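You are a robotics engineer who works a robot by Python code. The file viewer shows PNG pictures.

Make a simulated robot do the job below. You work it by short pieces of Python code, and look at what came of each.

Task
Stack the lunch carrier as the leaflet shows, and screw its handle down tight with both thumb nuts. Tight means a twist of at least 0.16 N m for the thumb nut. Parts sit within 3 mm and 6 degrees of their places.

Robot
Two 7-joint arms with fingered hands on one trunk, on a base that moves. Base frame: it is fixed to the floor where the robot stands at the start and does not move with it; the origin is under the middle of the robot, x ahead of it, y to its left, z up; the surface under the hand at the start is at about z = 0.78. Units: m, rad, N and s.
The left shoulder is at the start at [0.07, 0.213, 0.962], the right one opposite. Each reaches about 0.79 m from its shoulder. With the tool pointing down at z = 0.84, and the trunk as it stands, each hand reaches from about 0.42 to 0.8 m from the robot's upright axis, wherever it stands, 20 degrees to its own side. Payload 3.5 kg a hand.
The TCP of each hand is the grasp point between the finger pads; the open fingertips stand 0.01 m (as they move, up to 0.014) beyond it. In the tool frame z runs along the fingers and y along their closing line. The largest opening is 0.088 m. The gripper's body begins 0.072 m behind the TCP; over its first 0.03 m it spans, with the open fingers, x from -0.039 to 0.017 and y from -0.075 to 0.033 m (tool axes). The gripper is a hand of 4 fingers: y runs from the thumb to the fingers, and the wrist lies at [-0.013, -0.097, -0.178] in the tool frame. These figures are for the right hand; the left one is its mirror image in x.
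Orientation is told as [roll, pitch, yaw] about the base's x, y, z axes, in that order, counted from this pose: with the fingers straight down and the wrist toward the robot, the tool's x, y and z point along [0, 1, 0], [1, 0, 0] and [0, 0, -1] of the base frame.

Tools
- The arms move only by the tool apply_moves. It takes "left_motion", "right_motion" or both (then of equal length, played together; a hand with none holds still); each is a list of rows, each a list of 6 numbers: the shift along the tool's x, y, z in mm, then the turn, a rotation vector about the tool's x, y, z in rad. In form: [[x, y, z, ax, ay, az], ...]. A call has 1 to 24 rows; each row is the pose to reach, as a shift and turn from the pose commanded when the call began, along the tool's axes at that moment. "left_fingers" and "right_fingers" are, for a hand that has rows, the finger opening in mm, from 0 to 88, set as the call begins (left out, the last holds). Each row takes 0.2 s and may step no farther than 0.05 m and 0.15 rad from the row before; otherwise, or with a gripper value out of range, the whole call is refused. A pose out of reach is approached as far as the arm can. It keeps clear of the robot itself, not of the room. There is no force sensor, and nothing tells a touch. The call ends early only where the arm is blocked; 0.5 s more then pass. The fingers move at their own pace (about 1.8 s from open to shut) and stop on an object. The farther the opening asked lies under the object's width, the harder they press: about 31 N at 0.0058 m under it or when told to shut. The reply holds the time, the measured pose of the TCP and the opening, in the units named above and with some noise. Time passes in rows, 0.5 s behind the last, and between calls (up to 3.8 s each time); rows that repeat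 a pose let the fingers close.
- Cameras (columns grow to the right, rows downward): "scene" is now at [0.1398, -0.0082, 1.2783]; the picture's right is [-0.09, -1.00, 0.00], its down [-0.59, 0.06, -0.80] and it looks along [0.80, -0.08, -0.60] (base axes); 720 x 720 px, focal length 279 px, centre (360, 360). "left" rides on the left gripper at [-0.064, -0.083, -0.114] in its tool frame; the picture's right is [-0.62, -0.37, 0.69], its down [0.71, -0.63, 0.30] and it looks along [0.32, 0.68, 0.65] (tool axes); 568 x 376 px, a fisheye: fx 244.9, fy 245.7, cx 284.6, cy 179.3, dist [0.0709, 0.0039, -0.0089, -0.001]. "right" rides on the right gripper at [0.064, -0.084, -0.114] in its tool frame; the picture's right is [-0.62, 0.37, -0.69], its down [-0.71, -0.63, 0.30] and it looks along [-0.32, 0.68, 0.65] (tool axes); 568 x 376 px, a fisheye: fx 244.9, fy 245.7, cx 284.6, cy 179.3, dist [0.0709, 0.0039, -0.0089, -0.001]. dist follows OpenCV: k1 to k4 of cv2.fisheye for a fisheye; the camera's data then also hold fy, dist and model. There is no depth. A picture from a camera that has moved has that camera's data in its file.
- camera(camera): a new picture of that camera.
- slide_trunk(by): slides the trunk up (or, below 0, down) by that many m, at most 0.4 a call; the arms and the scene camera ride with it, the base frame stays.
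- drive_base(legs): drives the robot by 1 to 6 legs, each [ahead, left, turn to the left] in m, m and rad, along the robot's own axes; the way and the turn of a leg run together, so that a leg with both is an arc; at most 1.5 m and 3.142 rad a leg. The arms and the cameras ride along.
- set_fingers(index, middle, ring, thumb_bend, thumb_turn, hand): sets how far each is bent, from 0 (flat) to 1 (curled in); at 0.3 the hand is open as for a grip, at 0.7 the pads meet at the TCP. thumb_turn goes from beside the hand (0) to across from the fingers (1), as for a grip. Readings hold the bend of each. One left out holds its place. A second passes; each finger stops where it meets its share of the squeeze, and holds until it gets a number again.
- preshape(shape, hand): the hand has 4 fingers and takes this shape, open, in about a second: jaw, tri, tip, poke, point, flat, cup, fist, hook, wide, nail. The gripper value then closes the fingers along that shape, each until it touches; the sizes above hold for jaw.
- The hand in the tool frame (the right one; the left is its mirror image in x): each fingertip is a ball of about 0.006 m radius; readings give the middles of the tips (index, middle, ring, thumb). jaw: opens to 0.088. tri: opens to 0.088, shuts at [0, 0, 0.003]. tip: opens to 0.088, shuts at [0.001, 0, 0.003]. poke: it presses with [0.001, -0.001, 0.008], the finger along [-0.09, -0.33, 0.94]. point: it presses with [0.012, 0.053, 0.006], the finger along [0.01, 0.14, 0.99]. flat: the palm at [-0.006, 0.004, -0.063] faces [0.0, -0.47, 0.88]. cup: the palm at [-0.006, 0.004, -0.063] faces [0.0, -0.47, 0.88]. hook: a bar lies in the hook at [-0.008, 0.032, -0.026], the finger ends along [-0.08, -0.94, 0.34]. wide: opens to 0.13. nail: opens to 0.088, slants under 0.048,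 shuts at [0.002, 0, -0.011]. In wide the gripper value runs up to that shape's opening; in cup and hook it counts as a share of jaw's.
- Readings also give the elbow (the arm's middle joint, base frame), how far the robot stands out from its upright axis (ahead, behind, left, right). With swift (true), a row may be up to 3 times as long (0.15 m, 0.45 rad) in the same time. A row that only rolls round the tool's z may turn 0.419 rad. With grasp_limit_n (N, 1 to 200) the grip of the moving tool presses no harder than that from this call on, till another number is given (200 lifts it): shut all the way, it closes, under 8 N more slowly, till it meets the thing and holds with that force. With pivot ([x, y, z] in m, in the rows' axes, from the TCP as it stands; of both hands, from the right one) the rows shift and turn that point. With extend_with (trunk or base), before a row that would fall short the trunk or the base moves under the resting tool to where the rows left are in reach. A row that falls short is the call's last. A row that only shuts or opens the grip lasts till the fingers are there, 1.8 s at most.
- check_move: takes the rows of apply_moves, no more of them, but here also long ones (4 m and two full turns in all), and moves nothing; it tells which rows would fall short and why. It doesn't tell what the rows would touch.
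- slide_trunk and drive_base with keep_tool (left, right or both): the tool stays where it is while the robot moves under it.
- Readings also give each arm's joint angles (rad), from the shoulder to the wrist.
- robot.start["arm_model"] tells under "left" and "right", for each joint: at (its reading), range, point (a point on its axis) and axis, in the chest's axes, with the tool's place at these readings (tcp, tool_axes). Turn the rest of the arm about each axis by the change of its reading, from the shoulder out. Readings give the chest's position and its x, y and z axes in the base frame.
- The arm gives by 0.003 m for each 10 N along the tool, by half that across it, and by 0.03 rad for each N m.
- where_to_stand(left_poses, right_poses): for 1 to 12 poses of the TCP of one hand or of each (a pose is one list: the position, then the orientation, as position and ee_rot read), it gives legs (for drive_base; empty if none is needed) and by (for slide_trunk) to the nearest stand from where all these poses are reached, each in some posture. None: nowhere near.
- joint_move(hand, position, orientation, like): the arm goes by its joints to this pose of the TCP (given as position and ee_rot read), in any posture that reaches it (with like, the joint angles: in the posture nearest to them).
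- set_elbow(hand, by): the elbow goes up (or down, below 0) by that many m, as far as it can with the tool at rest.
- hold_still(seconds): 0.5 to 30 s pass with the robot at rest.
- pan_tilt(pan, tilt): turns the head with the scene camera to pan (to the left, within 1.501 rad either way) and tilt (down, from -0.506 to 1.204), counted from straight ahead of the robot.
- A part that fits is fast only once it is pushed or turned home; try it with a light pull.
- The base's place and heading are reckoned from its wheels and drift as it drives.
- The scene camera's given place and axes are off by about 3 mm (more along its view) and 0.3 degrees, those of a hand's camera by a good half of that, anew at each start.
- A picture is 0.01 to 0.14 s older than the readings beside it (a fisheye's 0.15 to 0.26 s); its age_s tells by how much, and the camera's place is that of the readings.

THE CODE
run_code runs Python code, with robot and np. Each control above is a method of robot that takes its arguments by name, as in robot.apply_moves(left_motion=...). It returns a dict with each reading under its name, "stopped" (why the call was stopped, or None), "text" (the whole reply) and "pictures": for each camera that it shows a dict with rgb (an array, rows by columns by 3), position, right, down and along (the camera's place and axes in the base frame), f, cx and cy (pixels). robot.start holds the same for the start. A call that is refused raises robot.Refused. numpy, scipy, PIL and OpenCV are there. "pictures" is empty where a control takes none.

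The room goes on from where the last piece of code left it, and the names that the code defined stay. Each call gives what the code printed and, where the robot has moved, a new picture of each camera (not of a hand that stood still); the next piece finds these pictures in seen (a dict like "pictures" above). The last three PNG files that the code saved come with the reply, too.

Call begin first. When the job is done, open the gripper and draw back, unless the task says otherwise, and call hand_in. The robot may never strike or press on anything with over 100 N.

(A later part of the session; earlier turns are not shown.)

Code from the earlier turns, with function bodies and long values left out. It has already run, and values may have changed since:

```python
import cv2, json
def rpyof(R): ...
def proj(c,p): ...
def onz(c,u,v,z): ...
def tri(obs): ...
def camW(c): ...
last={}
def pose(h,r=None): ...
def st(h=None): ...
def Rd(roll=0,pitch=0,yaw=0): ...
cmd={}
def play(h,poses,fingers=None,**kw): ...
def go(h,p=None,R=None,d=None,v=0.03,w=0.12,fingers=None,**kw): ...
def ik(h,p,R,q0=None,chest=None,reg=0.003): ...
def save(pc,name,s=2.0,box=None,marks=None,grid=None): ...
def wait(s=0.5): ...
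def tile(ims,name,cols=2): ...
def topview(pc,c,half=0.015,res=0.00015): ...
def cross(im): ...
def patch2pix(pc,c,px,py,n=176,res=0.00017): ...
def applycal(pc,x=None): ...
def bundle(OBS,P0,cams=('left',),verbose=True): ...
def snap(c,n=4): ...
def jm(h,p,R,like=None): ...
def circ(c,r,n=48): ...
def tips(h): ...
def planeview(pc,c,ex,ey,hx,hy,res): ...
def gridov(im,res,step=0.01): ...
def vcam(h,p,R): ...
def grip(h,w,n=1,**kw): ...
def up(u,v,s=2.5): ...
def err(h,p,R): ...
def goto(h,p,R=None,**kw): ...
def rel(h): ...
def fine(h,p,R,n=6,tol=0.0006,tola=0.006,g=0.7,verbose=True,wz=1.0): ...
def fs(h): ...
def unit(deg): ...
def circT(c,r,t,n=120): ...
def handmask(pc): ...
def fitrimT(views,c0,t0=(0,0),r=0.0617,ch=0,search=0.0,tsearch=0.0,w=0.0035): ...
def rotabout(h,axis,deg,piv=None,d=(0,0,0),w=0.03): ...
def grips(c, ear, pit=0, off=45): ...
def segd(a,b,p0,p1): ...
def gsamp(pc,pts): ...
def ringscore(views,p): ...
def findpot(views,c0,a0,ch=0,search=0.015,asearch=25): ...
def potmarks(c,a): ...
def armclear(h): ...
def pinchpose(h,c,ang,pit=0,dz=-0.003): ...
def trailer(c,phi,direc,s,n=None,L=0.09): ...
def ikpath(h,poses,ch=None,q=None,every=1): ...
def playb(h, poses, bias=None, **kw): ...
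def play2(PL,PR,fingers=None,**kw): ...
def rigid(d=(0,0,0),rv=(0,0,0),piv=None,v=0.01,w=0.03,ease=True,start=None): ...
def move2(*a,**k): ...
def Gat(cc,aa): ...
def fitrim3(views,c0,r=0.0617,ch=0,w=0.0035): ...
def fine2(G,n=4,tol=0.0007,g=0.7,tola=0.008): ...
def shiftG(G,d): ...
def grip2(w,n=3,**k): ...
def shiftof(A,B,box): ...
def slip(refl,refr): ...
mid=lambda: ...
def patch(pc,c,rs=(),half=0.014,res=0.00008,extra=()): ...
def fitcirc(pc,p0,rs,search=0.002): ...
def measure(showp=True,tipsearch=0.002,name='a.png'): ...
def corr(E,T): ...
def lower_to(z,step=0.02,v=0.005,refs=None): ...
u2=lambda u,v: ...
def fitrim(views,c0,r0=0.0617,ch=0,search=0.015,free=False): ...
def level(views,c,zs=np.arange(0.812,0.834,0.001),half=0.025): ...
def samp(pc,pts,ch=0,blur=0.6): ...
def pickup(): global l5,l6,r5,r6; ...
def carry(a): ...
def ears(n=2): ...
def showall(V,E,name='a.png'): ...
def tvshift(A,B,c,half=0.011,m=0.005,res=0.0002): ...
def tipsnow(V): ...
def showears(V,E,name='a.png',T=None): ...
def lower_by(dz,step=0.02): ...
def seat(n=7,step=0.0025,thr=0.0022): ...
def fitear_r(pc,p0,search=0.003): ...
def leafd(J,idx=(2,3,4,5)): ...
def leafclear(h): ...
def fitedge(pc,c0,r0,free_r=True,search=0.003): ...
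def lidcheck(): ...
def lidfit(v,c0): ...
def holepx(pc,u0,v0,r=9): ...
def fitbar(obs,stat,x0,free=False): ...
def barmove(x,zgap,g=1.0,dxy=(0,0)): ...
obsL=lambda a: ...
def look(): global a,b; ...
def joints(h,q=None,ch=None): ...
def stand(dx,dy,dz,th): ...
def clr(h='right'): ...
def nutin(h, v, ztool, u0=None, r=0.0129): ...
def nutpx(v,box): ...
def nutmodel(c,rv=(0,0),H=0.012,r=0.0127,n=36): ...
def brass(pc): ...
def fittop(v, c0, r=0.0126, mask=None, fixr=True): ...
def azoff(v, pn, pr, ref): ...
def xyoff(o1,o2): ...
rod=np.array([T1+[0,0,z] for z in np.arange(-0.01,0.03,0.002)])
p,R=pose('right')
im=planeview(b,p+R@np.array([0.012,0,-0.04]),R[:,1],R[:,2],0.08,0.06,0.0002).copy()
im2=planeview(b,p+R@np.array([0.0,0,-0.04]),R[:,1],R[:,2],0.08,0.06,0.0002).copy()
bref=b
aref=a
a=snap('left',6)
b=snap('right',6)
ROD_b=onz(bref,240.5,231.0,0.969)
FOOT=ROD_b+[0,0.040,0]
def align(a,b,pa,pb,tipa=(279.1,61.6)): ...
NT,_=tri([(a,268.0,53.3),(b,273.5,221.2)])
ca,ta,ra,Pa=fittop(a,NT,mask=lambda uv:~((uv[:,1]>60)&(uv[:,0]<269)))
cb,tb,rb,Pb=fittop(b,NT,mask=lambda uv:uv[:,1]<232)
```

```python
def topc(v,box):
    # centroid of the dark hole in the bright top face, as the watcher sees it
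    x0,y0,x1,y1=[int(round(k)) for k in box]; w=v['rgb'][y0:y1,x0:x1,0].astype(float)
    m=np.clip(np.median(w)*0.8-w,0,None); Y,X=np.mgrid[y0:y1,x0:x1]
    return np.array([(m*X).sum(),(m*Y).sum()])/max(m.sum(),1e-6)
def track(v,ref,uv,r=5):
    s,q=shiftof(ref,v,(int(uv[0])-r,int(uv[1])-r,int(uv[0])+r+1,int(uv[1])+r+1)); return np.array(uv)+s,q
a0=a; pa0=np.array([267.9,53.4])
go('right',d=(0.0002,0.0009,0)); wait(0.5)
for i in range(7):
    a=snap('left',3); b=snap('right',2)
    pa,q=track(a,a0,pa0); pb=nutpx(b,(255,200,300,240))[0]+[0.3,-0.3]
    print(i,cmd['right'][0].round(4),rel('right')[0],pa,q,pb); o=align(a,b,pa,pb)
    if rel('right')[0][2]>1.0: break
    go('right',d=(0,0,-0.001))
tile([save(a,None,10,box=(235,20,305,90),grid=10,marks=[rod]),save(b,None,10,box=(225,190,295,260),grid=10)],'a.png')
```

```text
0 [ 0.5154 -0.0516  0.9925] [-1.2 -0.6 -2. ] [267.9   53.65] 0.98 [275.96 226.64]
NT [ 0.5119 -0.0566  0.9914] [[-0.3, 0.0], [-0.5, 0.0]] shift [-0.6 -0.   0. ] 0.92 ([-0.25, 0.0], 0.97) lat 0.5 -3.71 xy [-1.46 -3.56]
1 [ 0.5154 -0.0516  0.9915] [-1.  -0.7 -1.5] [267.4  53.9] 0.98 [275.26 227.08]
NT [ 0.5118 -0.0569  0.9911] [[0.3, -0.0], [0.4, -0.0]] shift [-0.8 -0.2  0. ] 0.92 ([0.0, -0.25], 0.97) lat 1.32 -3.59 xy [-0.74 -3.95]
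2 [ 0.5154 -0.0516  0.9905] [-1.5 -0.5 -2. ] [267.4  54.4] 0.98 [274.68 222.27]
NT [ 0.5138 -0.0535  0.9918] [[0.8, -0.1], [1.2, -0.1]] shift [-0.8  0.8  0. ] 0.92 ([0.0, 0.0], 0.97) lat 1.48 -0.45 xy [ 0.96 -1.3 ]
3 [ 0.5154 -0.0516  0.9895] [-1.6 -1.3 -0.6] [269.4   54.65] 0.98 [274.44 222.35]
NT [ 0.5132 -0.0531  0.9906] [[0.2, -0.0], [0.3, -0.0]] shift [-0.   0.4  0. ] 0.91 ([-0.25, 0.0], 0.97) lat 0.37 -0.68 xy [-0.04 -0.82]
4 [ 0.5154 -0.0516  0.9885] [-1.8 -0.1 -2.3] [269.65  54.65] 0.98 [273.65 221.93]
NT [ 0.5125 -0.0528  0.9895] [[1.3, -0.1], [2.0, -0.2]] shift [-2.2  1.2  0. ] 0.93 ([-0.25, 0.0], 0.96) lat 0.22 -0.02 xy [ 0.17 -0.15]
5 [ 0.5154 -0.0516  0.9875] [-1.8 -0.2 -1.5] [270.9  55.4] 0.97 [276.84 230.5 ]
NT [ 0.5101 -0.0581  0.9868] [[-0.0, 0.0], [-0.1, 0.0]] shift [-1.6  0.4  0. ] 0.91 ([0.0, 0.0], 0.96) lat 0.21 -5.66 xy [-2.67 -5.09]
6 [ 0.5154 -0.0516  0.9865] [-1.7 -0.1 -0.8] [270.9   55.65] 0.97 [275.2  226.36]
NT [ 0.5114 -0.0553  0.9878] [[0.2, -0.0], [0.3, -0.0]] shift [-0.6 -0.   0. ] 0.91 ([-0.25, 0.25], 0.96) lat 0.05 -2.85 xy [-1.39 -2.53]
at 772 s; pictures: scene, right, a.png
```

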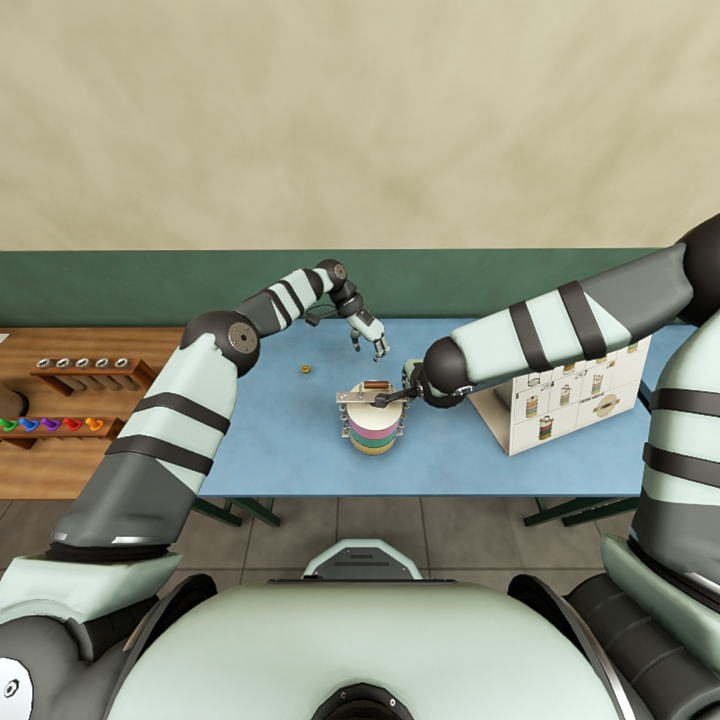

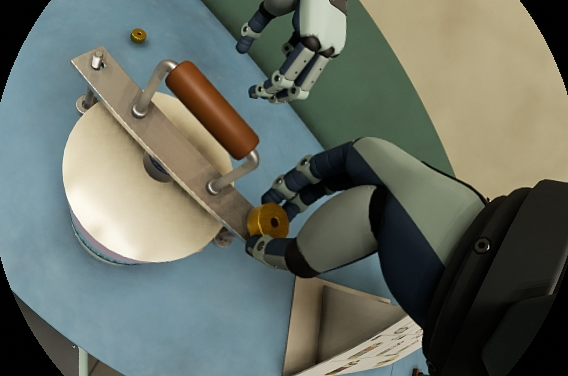

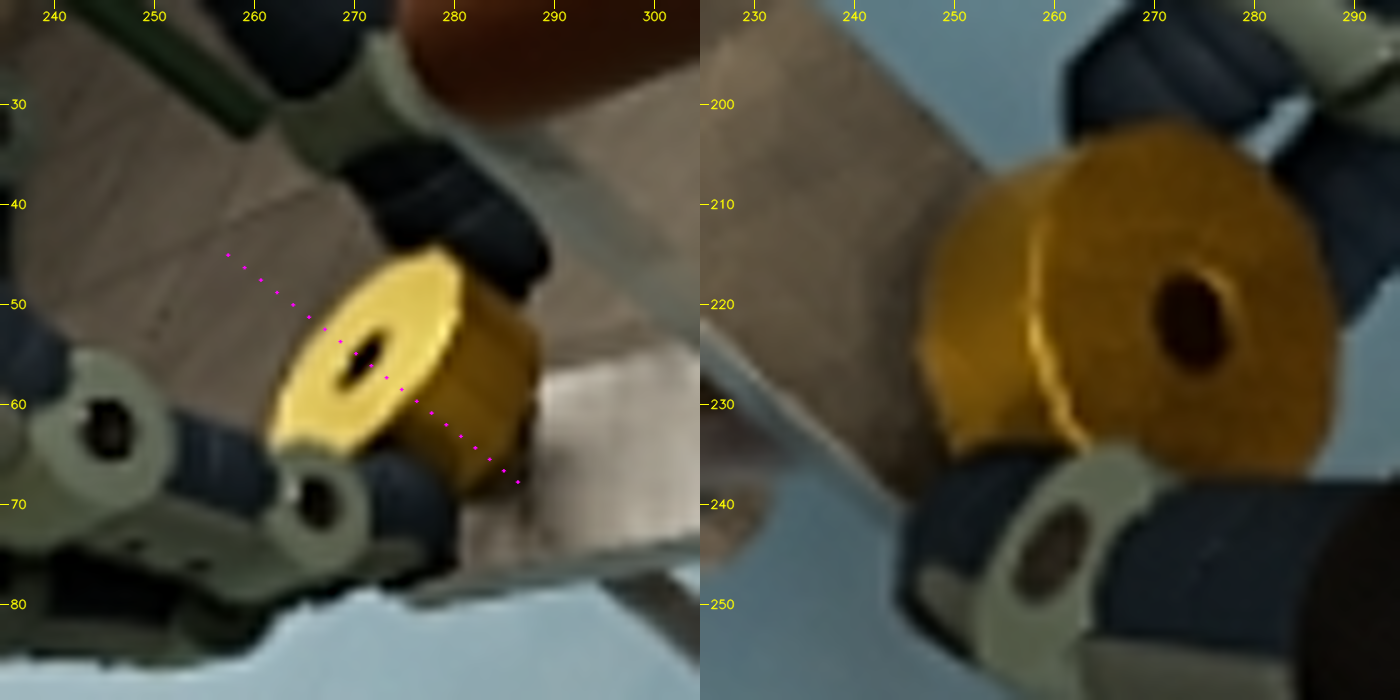

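```python
def darkc(v,uv,r=8,it=3):
    uv=np.array(uv,float)
    for _ in range(it):
        u0,v0=int(round(uv[0])),int(round(uv[1])); w=v['rgb'][v0-r:v0+r+1,u0-r:u0+r+1,0].astype(float)
        Y,X=np.mgrid[-r:r+1,-r:r+1]; inn=(X**2+Y**2<=r*r); hi=np.percentile(w[inn],60); lo=w[inn].min()
        m=np.clip((hi-w)/(hi-lo+1e-6)-0.3,0,0.4)*inn
        uv=np.array([u0+(m*X).sum()/m.sum(),v0+(m*Y).sum()/m.sum()])
    return uv.round(2)
pa=np.array([270.9,55.6]); pb=np.array([274,221.5])
for i in range(5):
    a=snap('left',3); b=snap('right',3)
    pa=darkc(a,pa,4); pb=darkc(b,pb,8)
    print(i,cmd['right'][0].round(4),rel('right')[0],pa,pb); o=align(a,b,pa,pb)
    if rel('right')[0][2]>1.0 or i==4: break
    go('right',d=(0,0,-0.001))
tile([save(a,None,10,box=(235,20,305,90),grid=10,marks=[rod]),save(b,None,10,box=(225,190,295,260),grid=10)],'a.png')
```

```text
0 [ 0.5154 -0.0516  0.9855] [-1.3  0.2  0.8] [270.66  55.76] [273.89 222.3 ]
NT [ 0.5127 -0.0528  0.9887] [[0.7, -0.1], [1.0, -0.1]] shift [-0.6 -0.   0. ] 0.9 ([-0.25, 0.25], 0.96) lat 0.27 -0.0 xy [ 0.21 -0.17]
1 [ 0.5154 -0.0516  0.9845] [-1.2  0.5  1.4] [270.72  56.09] [274.22 222.36]
NT [ 0.5123 -0.0526  0.9897] [[0.7, -0.1], [1.1, -0.1]] shift [-0.6 -0.2  0. ] 0.9 ([-0.25, 0.75], 0.96) lat 0.1 0.08 xy [0.11 0.01]
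at 773 s; pictures: scene, a.png
```

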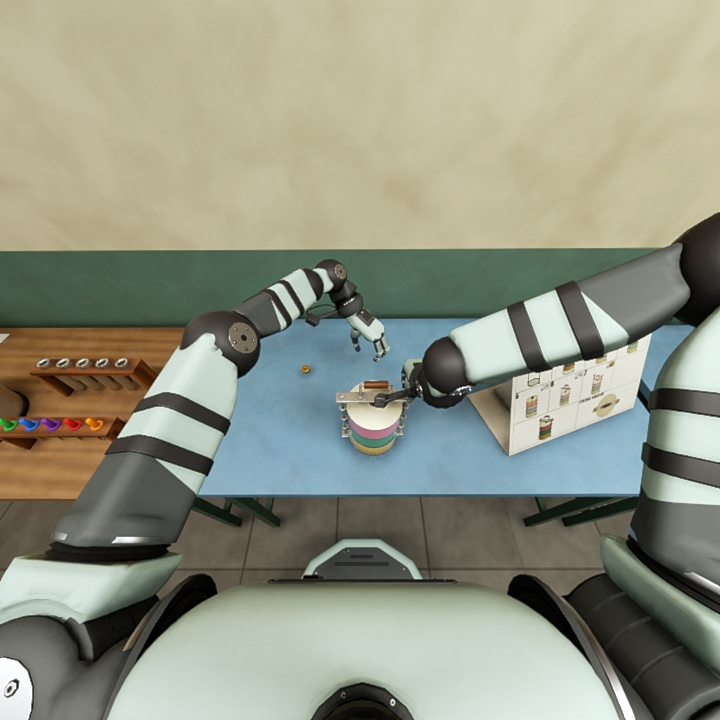

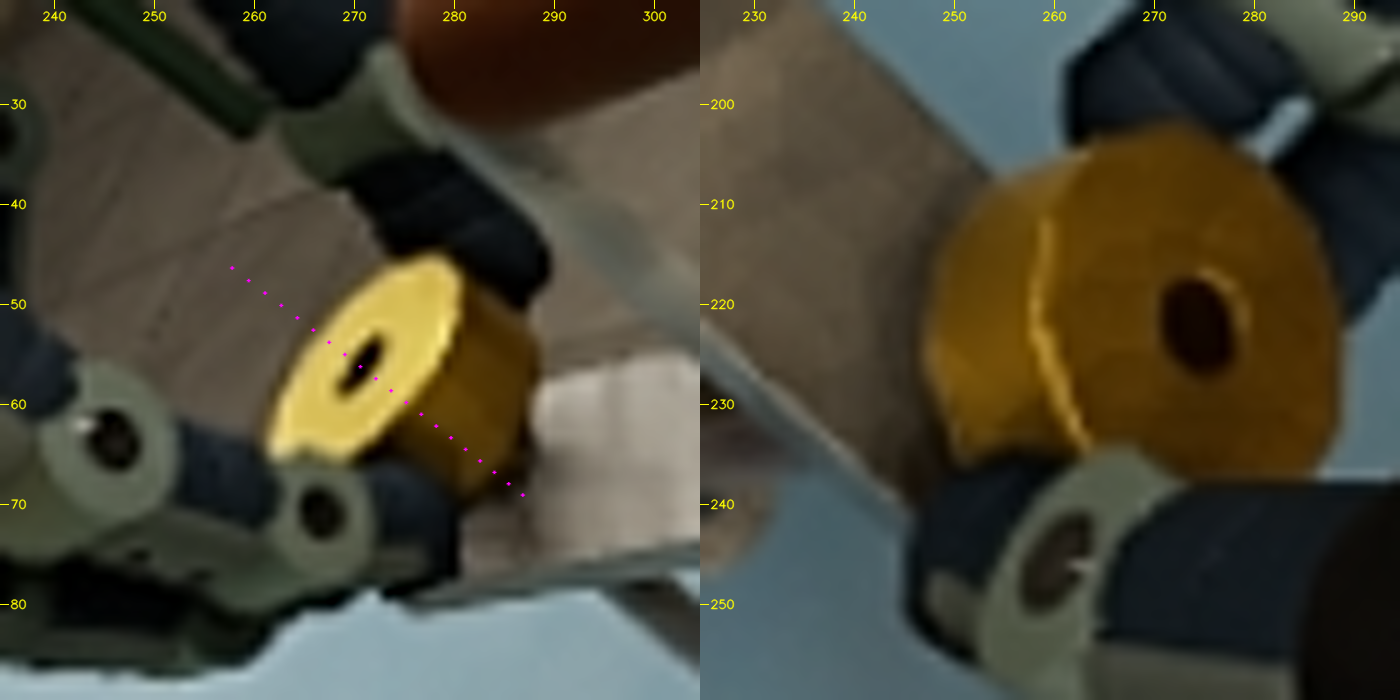

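```python
p,R=pose('right'); 
vv=vcam('right',p,R); print('nut in tool',(R.T@(onz(vv,274,222.2,p[2]+0.0025)-p)*1000).round(1))
OFF={'right':np.array([-0.0005,-0.0012,0])}
AX={'right':(cmd['right'][0]+cmd['right'][1]@OFF['right'])[:2]}
def at(h,yaw,z):
    R=Rd(0,0,yaw); p=np.r_[AX[h],z]-R@OFF[h]; p[2]=z; return p,R
def turn(h,y0,y1,z0,z1=None,step=10,**kw):
    z1=z0 if z1 is None else z1; n=int(max(1,np.ceil(abs(y1-y0)/step)))
    return play(h,[at(h,y0+(y1-y0)*i/n,z0+(z1-z0)*i/n) for i in range(1,n+1)],**kw)
play('right',[at('right',0,0.9857)])
ims=[]
for y0,y1 in ((0,20),(20,40)):
    turn('right',y0,y1,0.9857,step=5)
    a=snap('left',3); b=snap('right',3); pa=darkc(a,pa,4); pb=darkc(b,pb,8)
    print(y1,rel('right'),pa,shiftof(aref,a,(300,45,345,80)),pb,last['right_width'])
    ims+= [save(a,None,5,box=(200,0,340,100)),save(b,None,4,box=(180,130,340,255))]
tile(ims,'a.png')
```

```text
nut in tool [ 1.4 -3.2 -2.5]
20 (array([-0.7, -1.9,  0.1]), array([ 0.26, -0.21, -0.18])) [271.39  55.26] ([0.25, 0.25], 0.97) [272.84 221.38] 0.0176
40 (array([ 0.9, -4. ,  0.8]), array([ 0.03, -0.57, -0.24])) [272.11  53.56] ([1.75, -2.25], 0.98) [269.01 216.66] 0.0152
at 776 s; pictures: scene, right, a.png
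```

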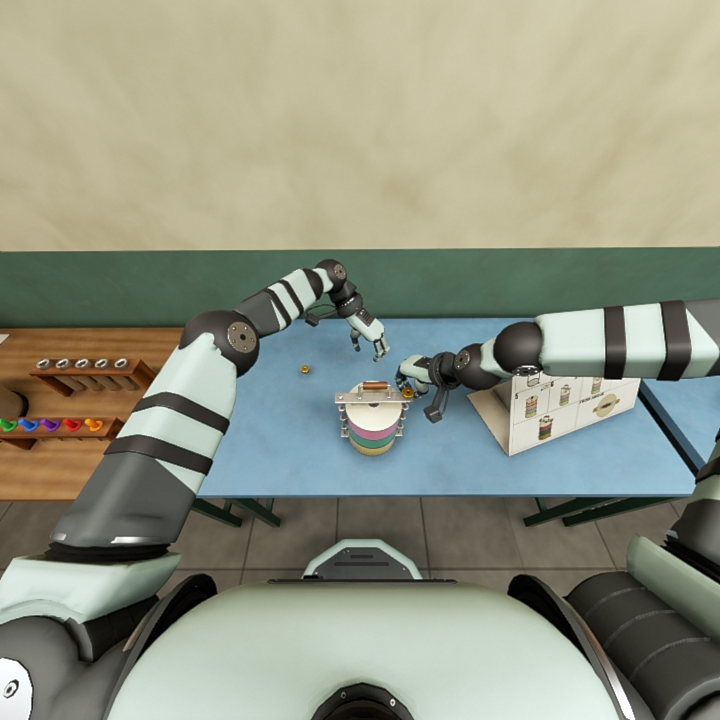

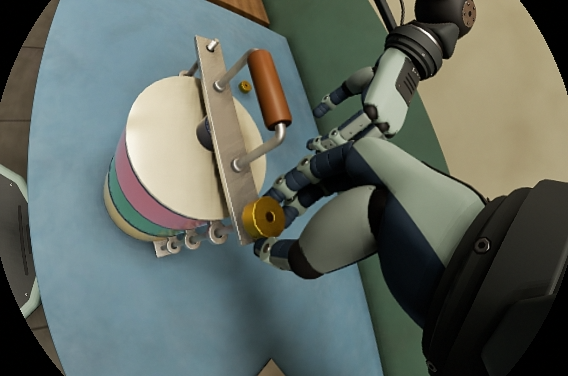

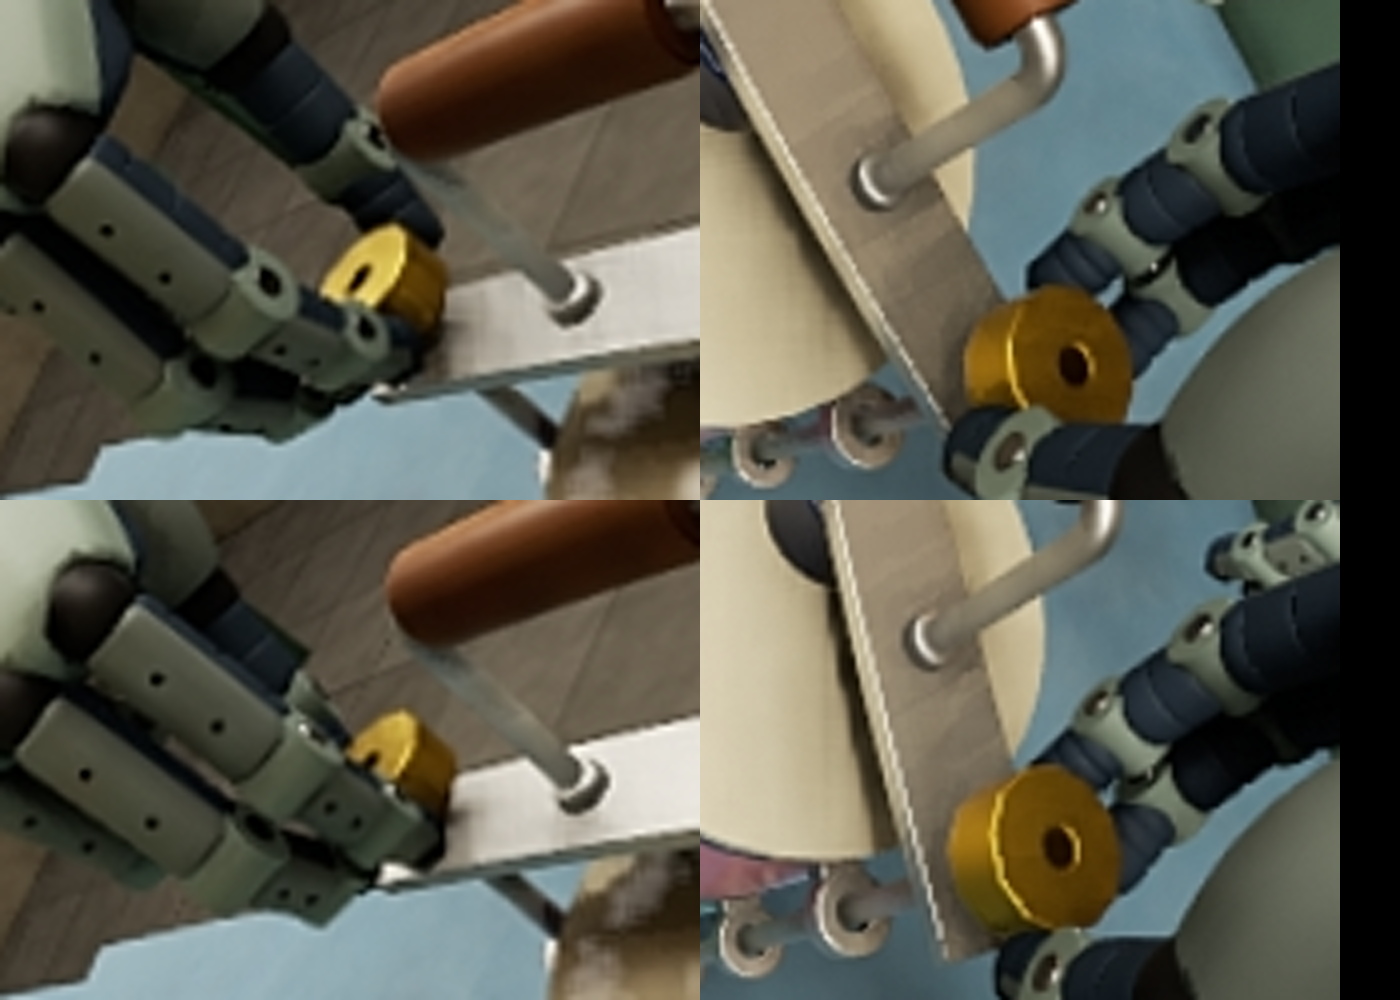

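```python
fs('right'); st()
print('bar',shiftof(aref,a,(300,45,345,80)),'left rod',shiftof(aref,a,(425,20,465,60)),'foot',shiftof(aref,a,(462,145,492,175)),'leaflet',shiftof(aref,a,(245,98,285,135)))
p,R=pose('right'); print('nut from own cam',onz(b,*pb,0.9885).round(4),'in tool',(R.T@(onz(b,*pb,0.9885)-p)*1000).round(1), 'cmd',cmd['right'][0].round(4))
tile([save(bref,None,10,box=(235,190,305,265),grid=10),save(b,None,10,box=(235,190,305,265),grid=10)],'a.png')
```

```text
w 0.0152 [0.62, 0.69, 1.0, 0.61, 1.0] [[8.5, 14.6, 2.9], [-7.1, 7.8, 2.0], [-20.9, -4.4, -55.1], [-4.9, -14.9, 1.7]] z [ 0.5157 -0.055   0.9865] (array([ 0.9, -4. ,  0.8]), array([ 0.03, -0.57, -0.24]))
left [0.6368 0.0341 0.9683] rpy deg [   0.     -0.06 -118.03] w 0.0396 q [1.737, -0.061, 0.571, 0.653, -0.26, -1.299, -1.602]
right [ 0.5157 -0.055   0.9865] rpy deg [-0.34 -0.46 39.76] w 0.0152 q [2.248, 0.663, 0.766, 2.224, 0.51, 0.23, -0.857]
t 775.6 stopped None chest [0.0732 0.0443 1.2023]
bar ([1.75, -2.25], 0.98) left rod ([3.25, -1.75], 0.98) foot ([1.5, -0.25], 0.97) leaflet ([0.25, -0.25], 1.0)
nut from own cam [ 0.5099 -0.052   0.9885] in tool [ 6.  -2.5 -2.1] cmd [ 0.5148 -0.051   0.9857]
at 776 s; pictures: a.png
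```

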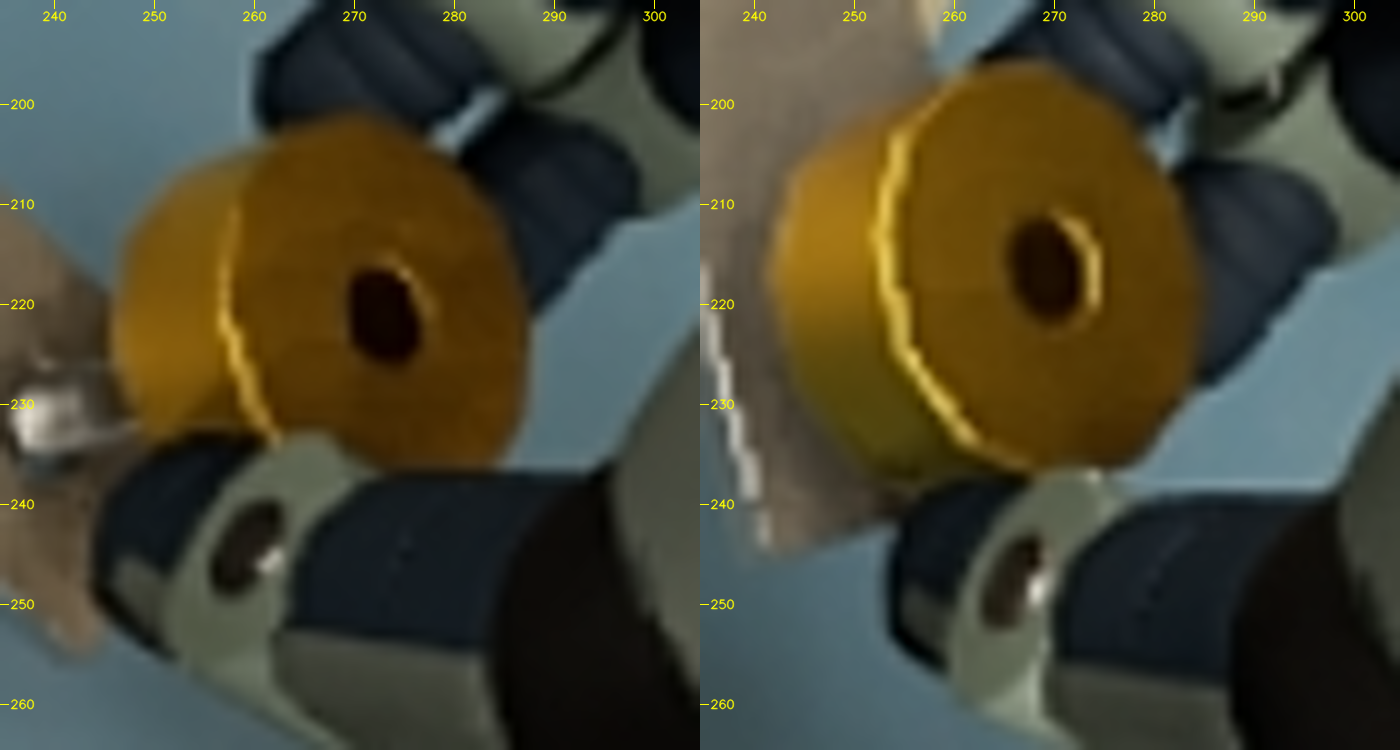

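```python
def inhand(h,v,px,zt=-0.0025):
    p,R=np.zeros(3),Rd(0,0,0); vv=vcam(h,p,R); return (R.T@(onz(vv,px[0],px[1],-zt)-p))[:2]
REF={'right':inhand('right',None,(274,222))}
def lookR(n=2):
    global a,b,pa,pb
    a=snap('left',n); b=snap('right',n); pb=darkc(b,pb,8)
    e=inhand('right',b,pb)-REF['right']
    print('yaw',round(np.degrees(rpyof(cmd['right'][1]))[2],1),'rel',rel('right')[0],'pb',pb,'e',(e*1000).round(1),'bar',shiftof(aref,a,(300,45,345,80))[0],'w',last['right_width'],last['right_bend'],'thx',last['right_fingertips'][3][0])
    return e
for i in range(3):
    e=lookR()
    if np.linalg.norm(e)<0.001: break
    go('right',d=cmd['right'][1][:,:2]@e*0.6); 
e=lookR()
tile([save(a,None,5,box=(200,0,340,100)),save(b,None,7,box=(235,190,305,265),grid=10)],'a.png')
```

```text
yaw 40.0 rel [ 0.9 -4.   0.8] pb [269.02 216.66] e [4.8 0.2] bar [1.75, -2.25] w 0.0152 [0.62, 0.69, 1.0, 0.61, 1.0] thx -0.0049
yaw 40.0 rel [ 0.9 -2.9 -0.1] pb [266.74 217.98] e [ 5.8 -1.8] bar [3.25, -4.0] w 0.0136 [0.64, 0.7, 1.0, 0.62, 1.0] thx -0.0061
yaw 40.0 rel [ 1.  -3.6 -0.3] pb [264.46 215.81] e [ 7.8 -1.8] bar [8.0, -7.75] w 0.0131 [0.65, 0.71, 1.0, 0.61, 1.0] thx -0.0038
yaw 40.0 rel [ 0.1 -2.7 -1.1] pb [263.97 214.76] e [ 8.5 -1.5] bar [8.0, -8.0] w 0.0126 [0.64, 0.71, 1.0, 0.62, 1.0] thx -0.0023
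at 777 s; pictures: scene, right, a.png
```

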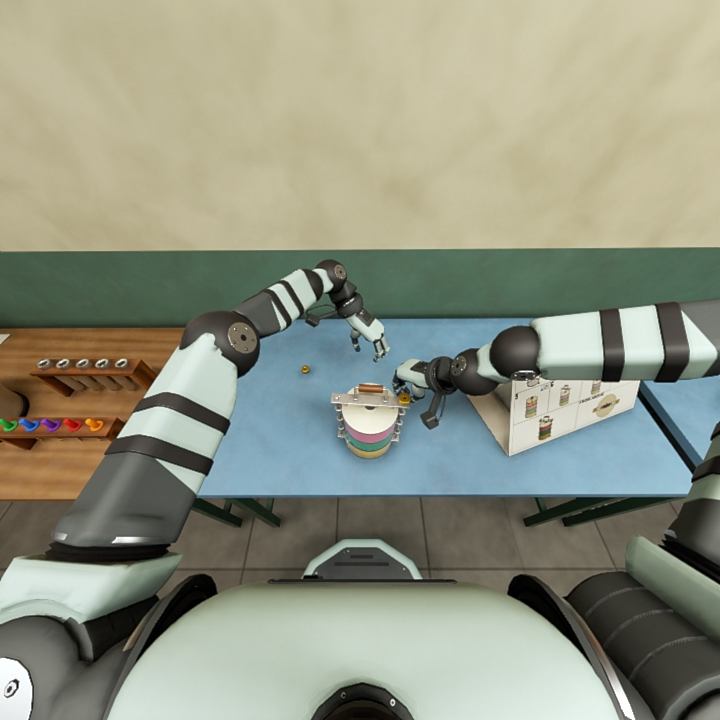

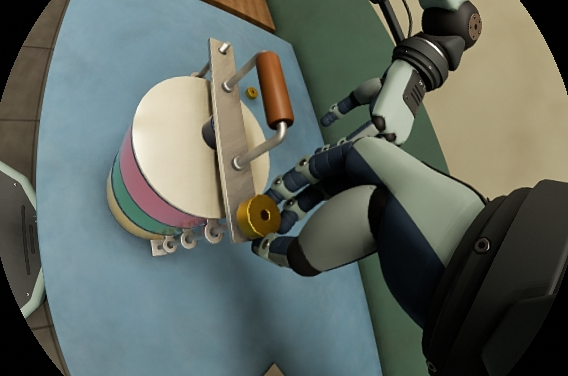

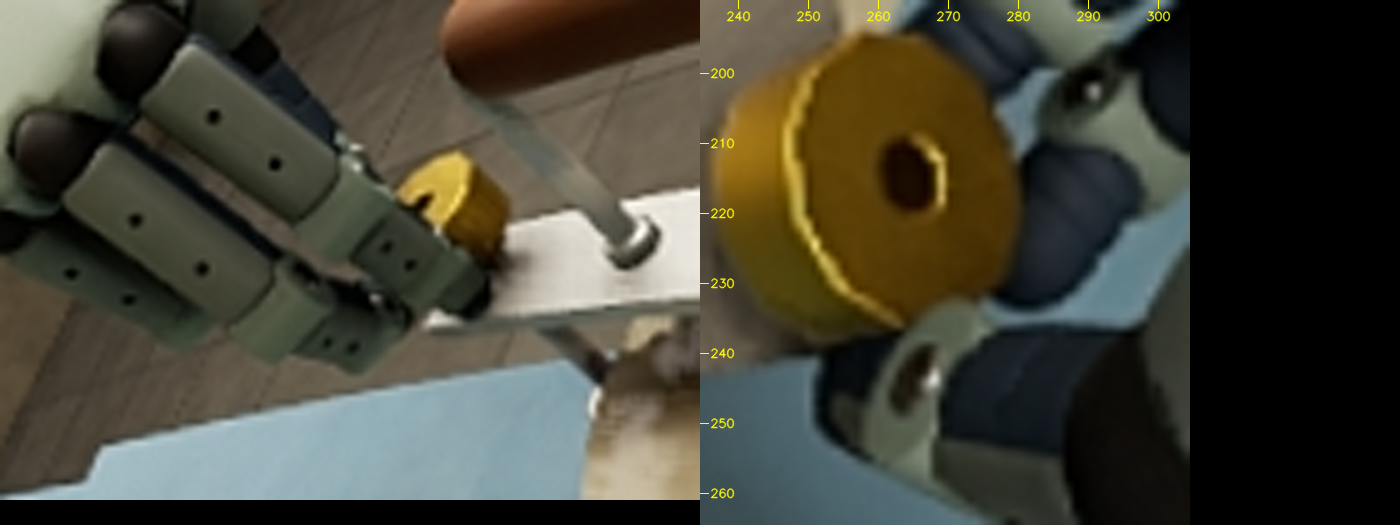

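```python
a=snap('left',4)
tile([save(aref,None,3.2,box=(260,0,500,215),grid=20),save(a,None,3.2,box=(260,0,500,215),grid=20)],'a.png')
```

```text
at 777 s; pictures: a.png
```

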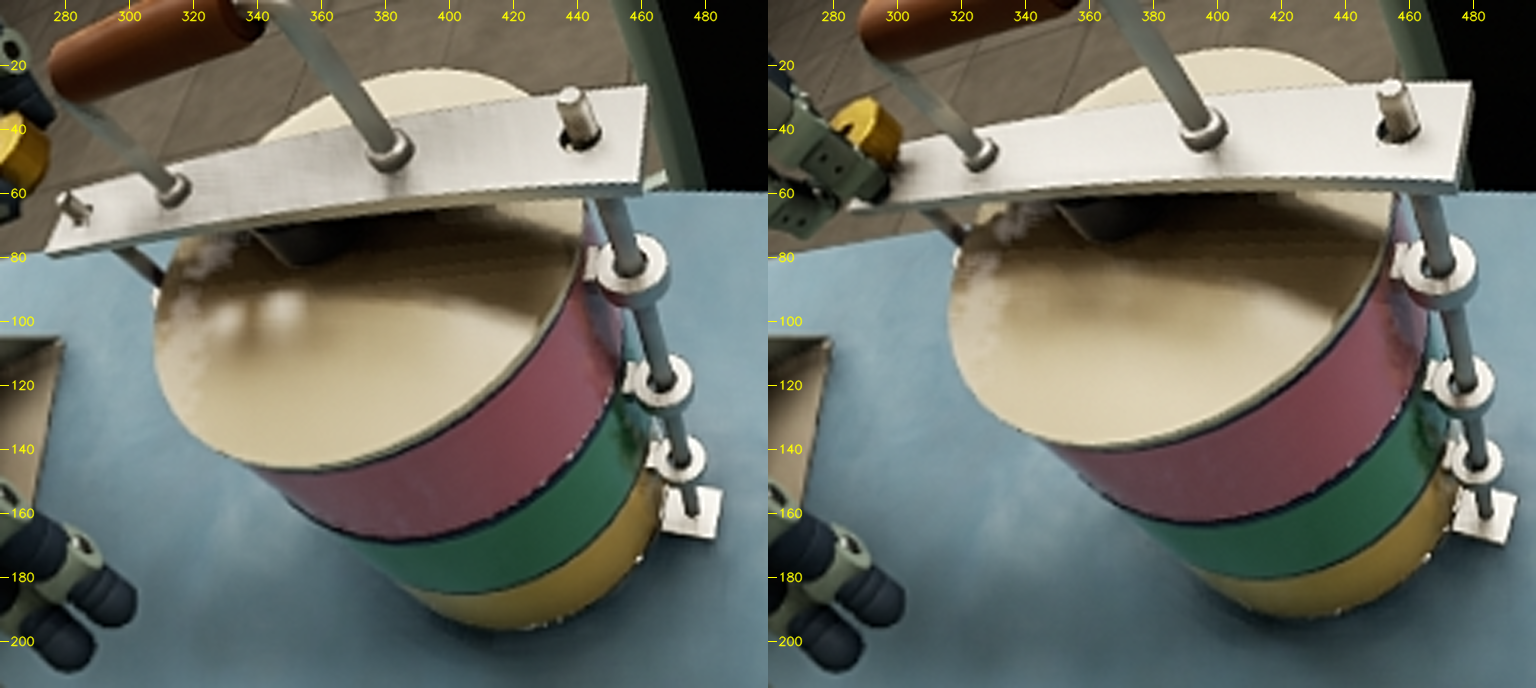

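```python
print(onz(aref,476,160,0.784),onz(a,484,161,0.784),onz(aref,438,29.5,0.978),onz(a,454.3,27.3,0.978))
a1=a
grip('right',40,4); fs('right')
a=snap('left',4); b=snap('right',4); pb=darkc(b,pb,8); print(pb,shiftof(a1,a,(430,20,470,60)))
tile([save(a,None,7,box=(240,0,340,90),grid=10),save(b,None,7,box=(225,175,315,265),grid=10)],'a.png')
```

```text
[0.5126 0.095  0.784 ] [0.5102 0.1043 0.784 ] [0.5089 0.0938 0.978 ] [0.507  0.1032 0.978 ]
w 0.0401 [0.52, 0.52, 0.95, 0.51, 1.0] [[6.9, 25.8, 3.3], [-7.4, 26.1, 3.1], [-21.3, -6.7, -46.2], [-0.6, -27.0, 1.9]] z [ 0.506  -0.045   0.9842] (array([-0.1, -1.2, -1.5]), array([ 0.21, -0.34,  0.22]))
[266.49 217.71] ([0.75, -0.25], 0.99)
at 780 s; pictures: scene, right, a.png
```

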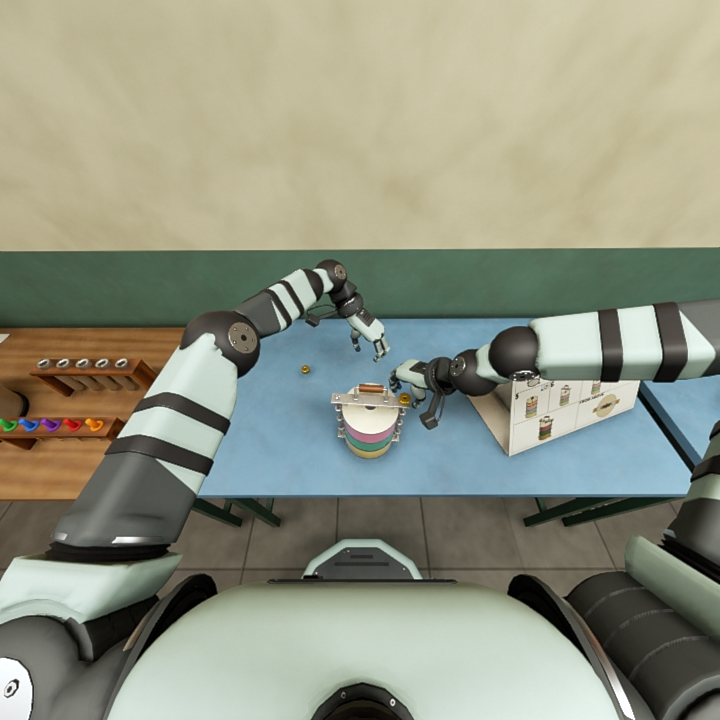

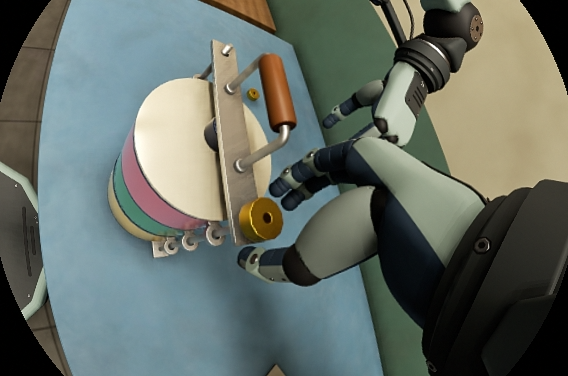

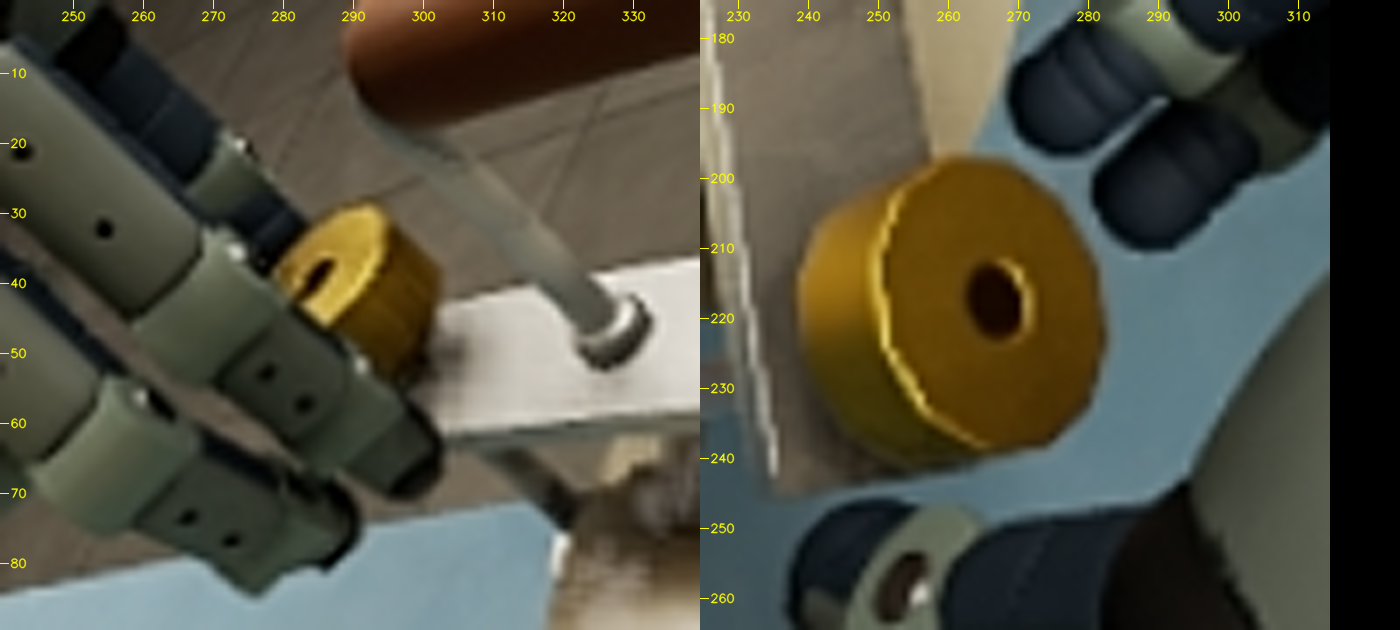

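```python
def yawof(h): return float(np.degrees(rpyof(cmd[h][1]))[2])
PB={'right':np.array([266.5,217.7])}
REF['right']=inhand('right',None,(274,222))
def nuterr(h,n=2):
    v=snap(h,n); px=darkc(v,PB[h],8); PB[h]=px
    return inhand(h,v,px)-REF[h],v
def centre(h,tol=0.0005,n=4,g=0.8,verbose=True):
    for i in range(n):
        e,v=nuterr(h)
        if np.linalg.norm(e)>0.009: raise RuntimeError('nut far off %s'%e)
        if np.linalg.norm(e)<tol: break
        go(h,d=cmd[h][1][:,:2]@e*g); PB[h]=np.array(proj(vcam(h,np.zeros(3),Rd(0,0,0)),Rd(0,0,0)@np.r_[REF[h]+e*(1-g),-0.0025])).ravel()
    else: e,v=nuterr(h)
    tgt=cmd[h][0][:2]+cmd[h][1][:2,:2]@e
    if verbose: print('yaw',round(yawof(h),1),'it',i,'e',(e*1000).round(1),'cmd*',(tgt*1000).round(1),'read',(pose(h)[0]*1000).round(1),'px',PB[h])
    return tgt,v
go('right',d=(0,0,0.9872-cmd['right'][0][2]))
tab=[]; ims=[]
for y in (38,20,0,-20,-45,-20,0,20,38):
    go('right',R=Rd(0,0,y),w=0.1); t,v=centre('right'); tab.append((y,t)); ims.append(save(v,None,2,box=(150,130,370,300)))
    if y==-45: aobs=snap('left',3)
tile(ims,'a.png',3); save(aobs,'b.png',6,box=(220,0,370,100),grid=10)
```

```text
yaw 38.0 it 3 e [-0.1 -0.4] cmd* [499.9 -41.1] read [499.9 -42.5 986. ] px [273.87 222.63]
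yaw 20.0 it 2 e [-0.4  0. ] cmd* [500.  -41.4] read [498.8 -42.8 984.1] px [274.43 222.36]
yaw -0.0 it 1 e [-0.4  0. ] cmd* [500.2 -42.4] read [498.5 -42.9 984.5] px [274.38 222.34]
yaw -20.0 it 3 e [-0.7 -0.5] cmd* [499.8 -42.9] read [499.6 -42.6 985.2] px [274.37 223.33]
yaw -45.0 it 2 e [ 0.3 -0.4] cmd* [498.5 -42.4] read [497.7 -44.1 986.2] px [273.5  222.16]
yaw -20.0 it 3 e [0.1 0.3] cmd* [500.1 -41.8] read [497.1 -43.2 985.4] px [274.09 221.52]
yaw 0.0 it 3 e [-0.5 -1.6] cmd* [499.5 -42.3] read [499.7 -43.6 985.1] px [273.51 224.49]
yaw 20.0 it 3 e [-0.8  0.4] cmd* [501.6 -41.5] read [499.5 -42.4 985. ] px [275.09 222.43]
yaw 38.0 it 3 e [-0.2 -0.2] cmd* [498.8 -41.6] read [498.  -41.8 986.2] px [274.07 222.48]
at 807 s; pictures: scene, right, a.png, b.png
```

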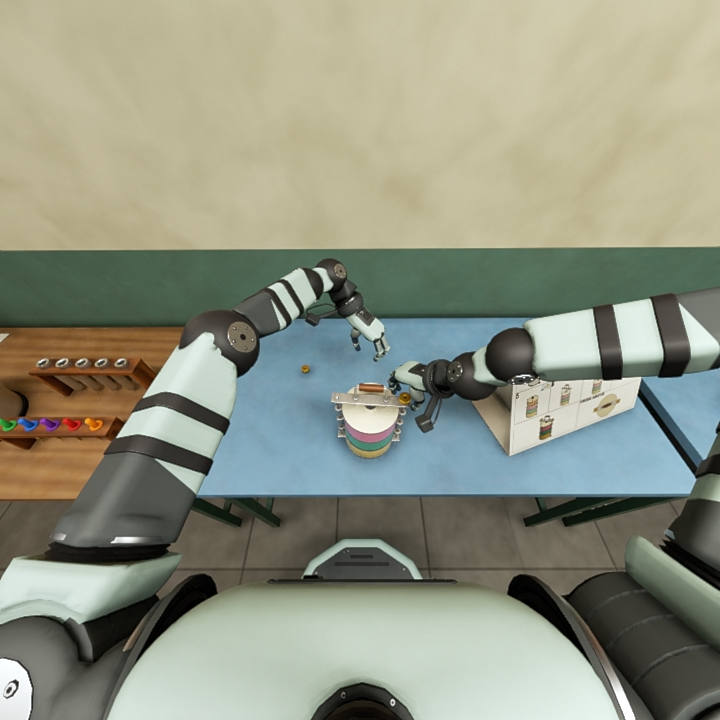

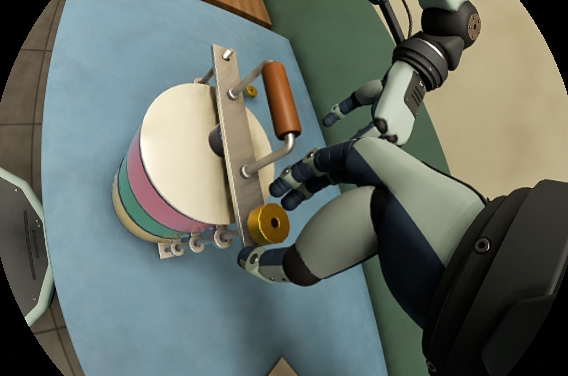

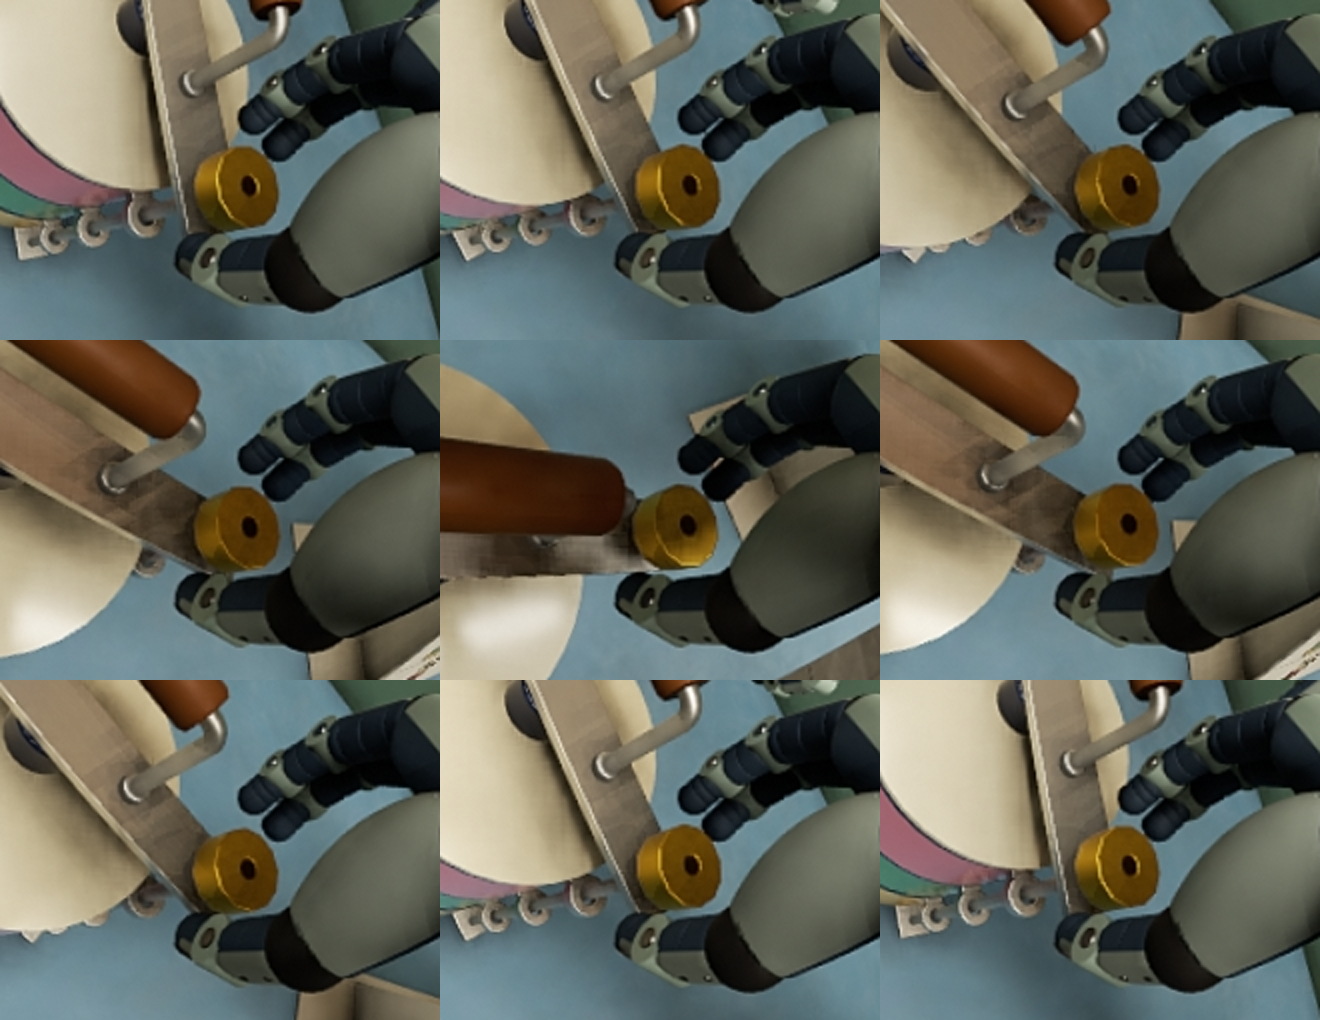

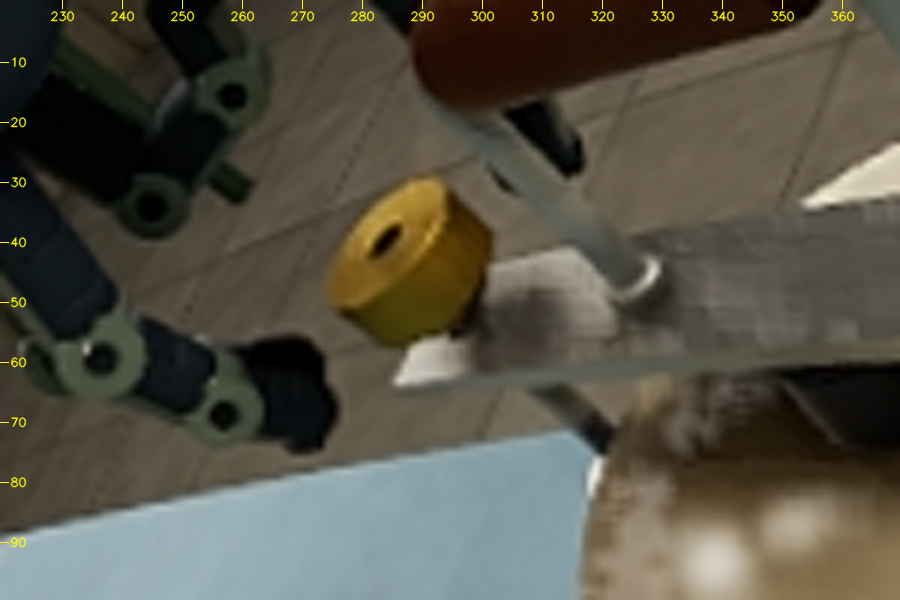

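```python
ims=[]
a0=snap('left',2)
for w in (28,24,21,18):
    grip('right',w,3); e,v=nuterr('right'); 
    print(w,'w',last['right_width'],last['right_bend'],(np.array(last['right_fingertips'])*1000).round(1)[[0,1,3]].tolist(),'e',(e*1000).round(1),rel('right')[0],shiftof(a0,snap('left',2),(315,30,355,65)))
    ims.append(save(v,None,5,box=(235,180,315,265)))
tile(ims,'a.png',4)
```

```text
28 w 0.0253 [0.57, 0.58, 0.95, 0.58, 1.0] [[6.7, 19.8, 3.7], [-7.8, 19.1, 2.7], [0.4, -21.8, 3.5]] e [0.2 0.8] [-0.8 -0.5 -1. ] ([0.0, 0.0], 1.0)
24 w 0.0235 [0.59, 0.59, 0.95, 0.59, 1.0] [[6.8, 18.0, 4.4], [-7.3, 18.5, 3.1], [-0.1, -19.0, 3.3]] e [0.2 0.8] [-1.  -0.6 -1. ] ([0.0, 0.0], 1.0)
21 w 0.0213 [0.6, 0.6, 0.95, 0.6, 1.0] [[7.6, 17.4, 2.5], [-7.6, 17.8, 2.9], [0.3, -17.8, 3.4]] e [-0.1  1.4] [-1.3 -0.8 -1. ] ([0.0, 0.0], 1.0)
18 w 0.0203 [0.62, 0.62, 0.99, 0.6, 1.0] [[8.8, 15.1, 2.4], [-6.9, 14.7, 2.8], [0.0, -17.6, 2.8]] e [0.  1.6] [-0.6 -0.9 -1. ] ([0.25, 0.0], 1.0)
at 812 s; pictures: scene, right, a.png
```

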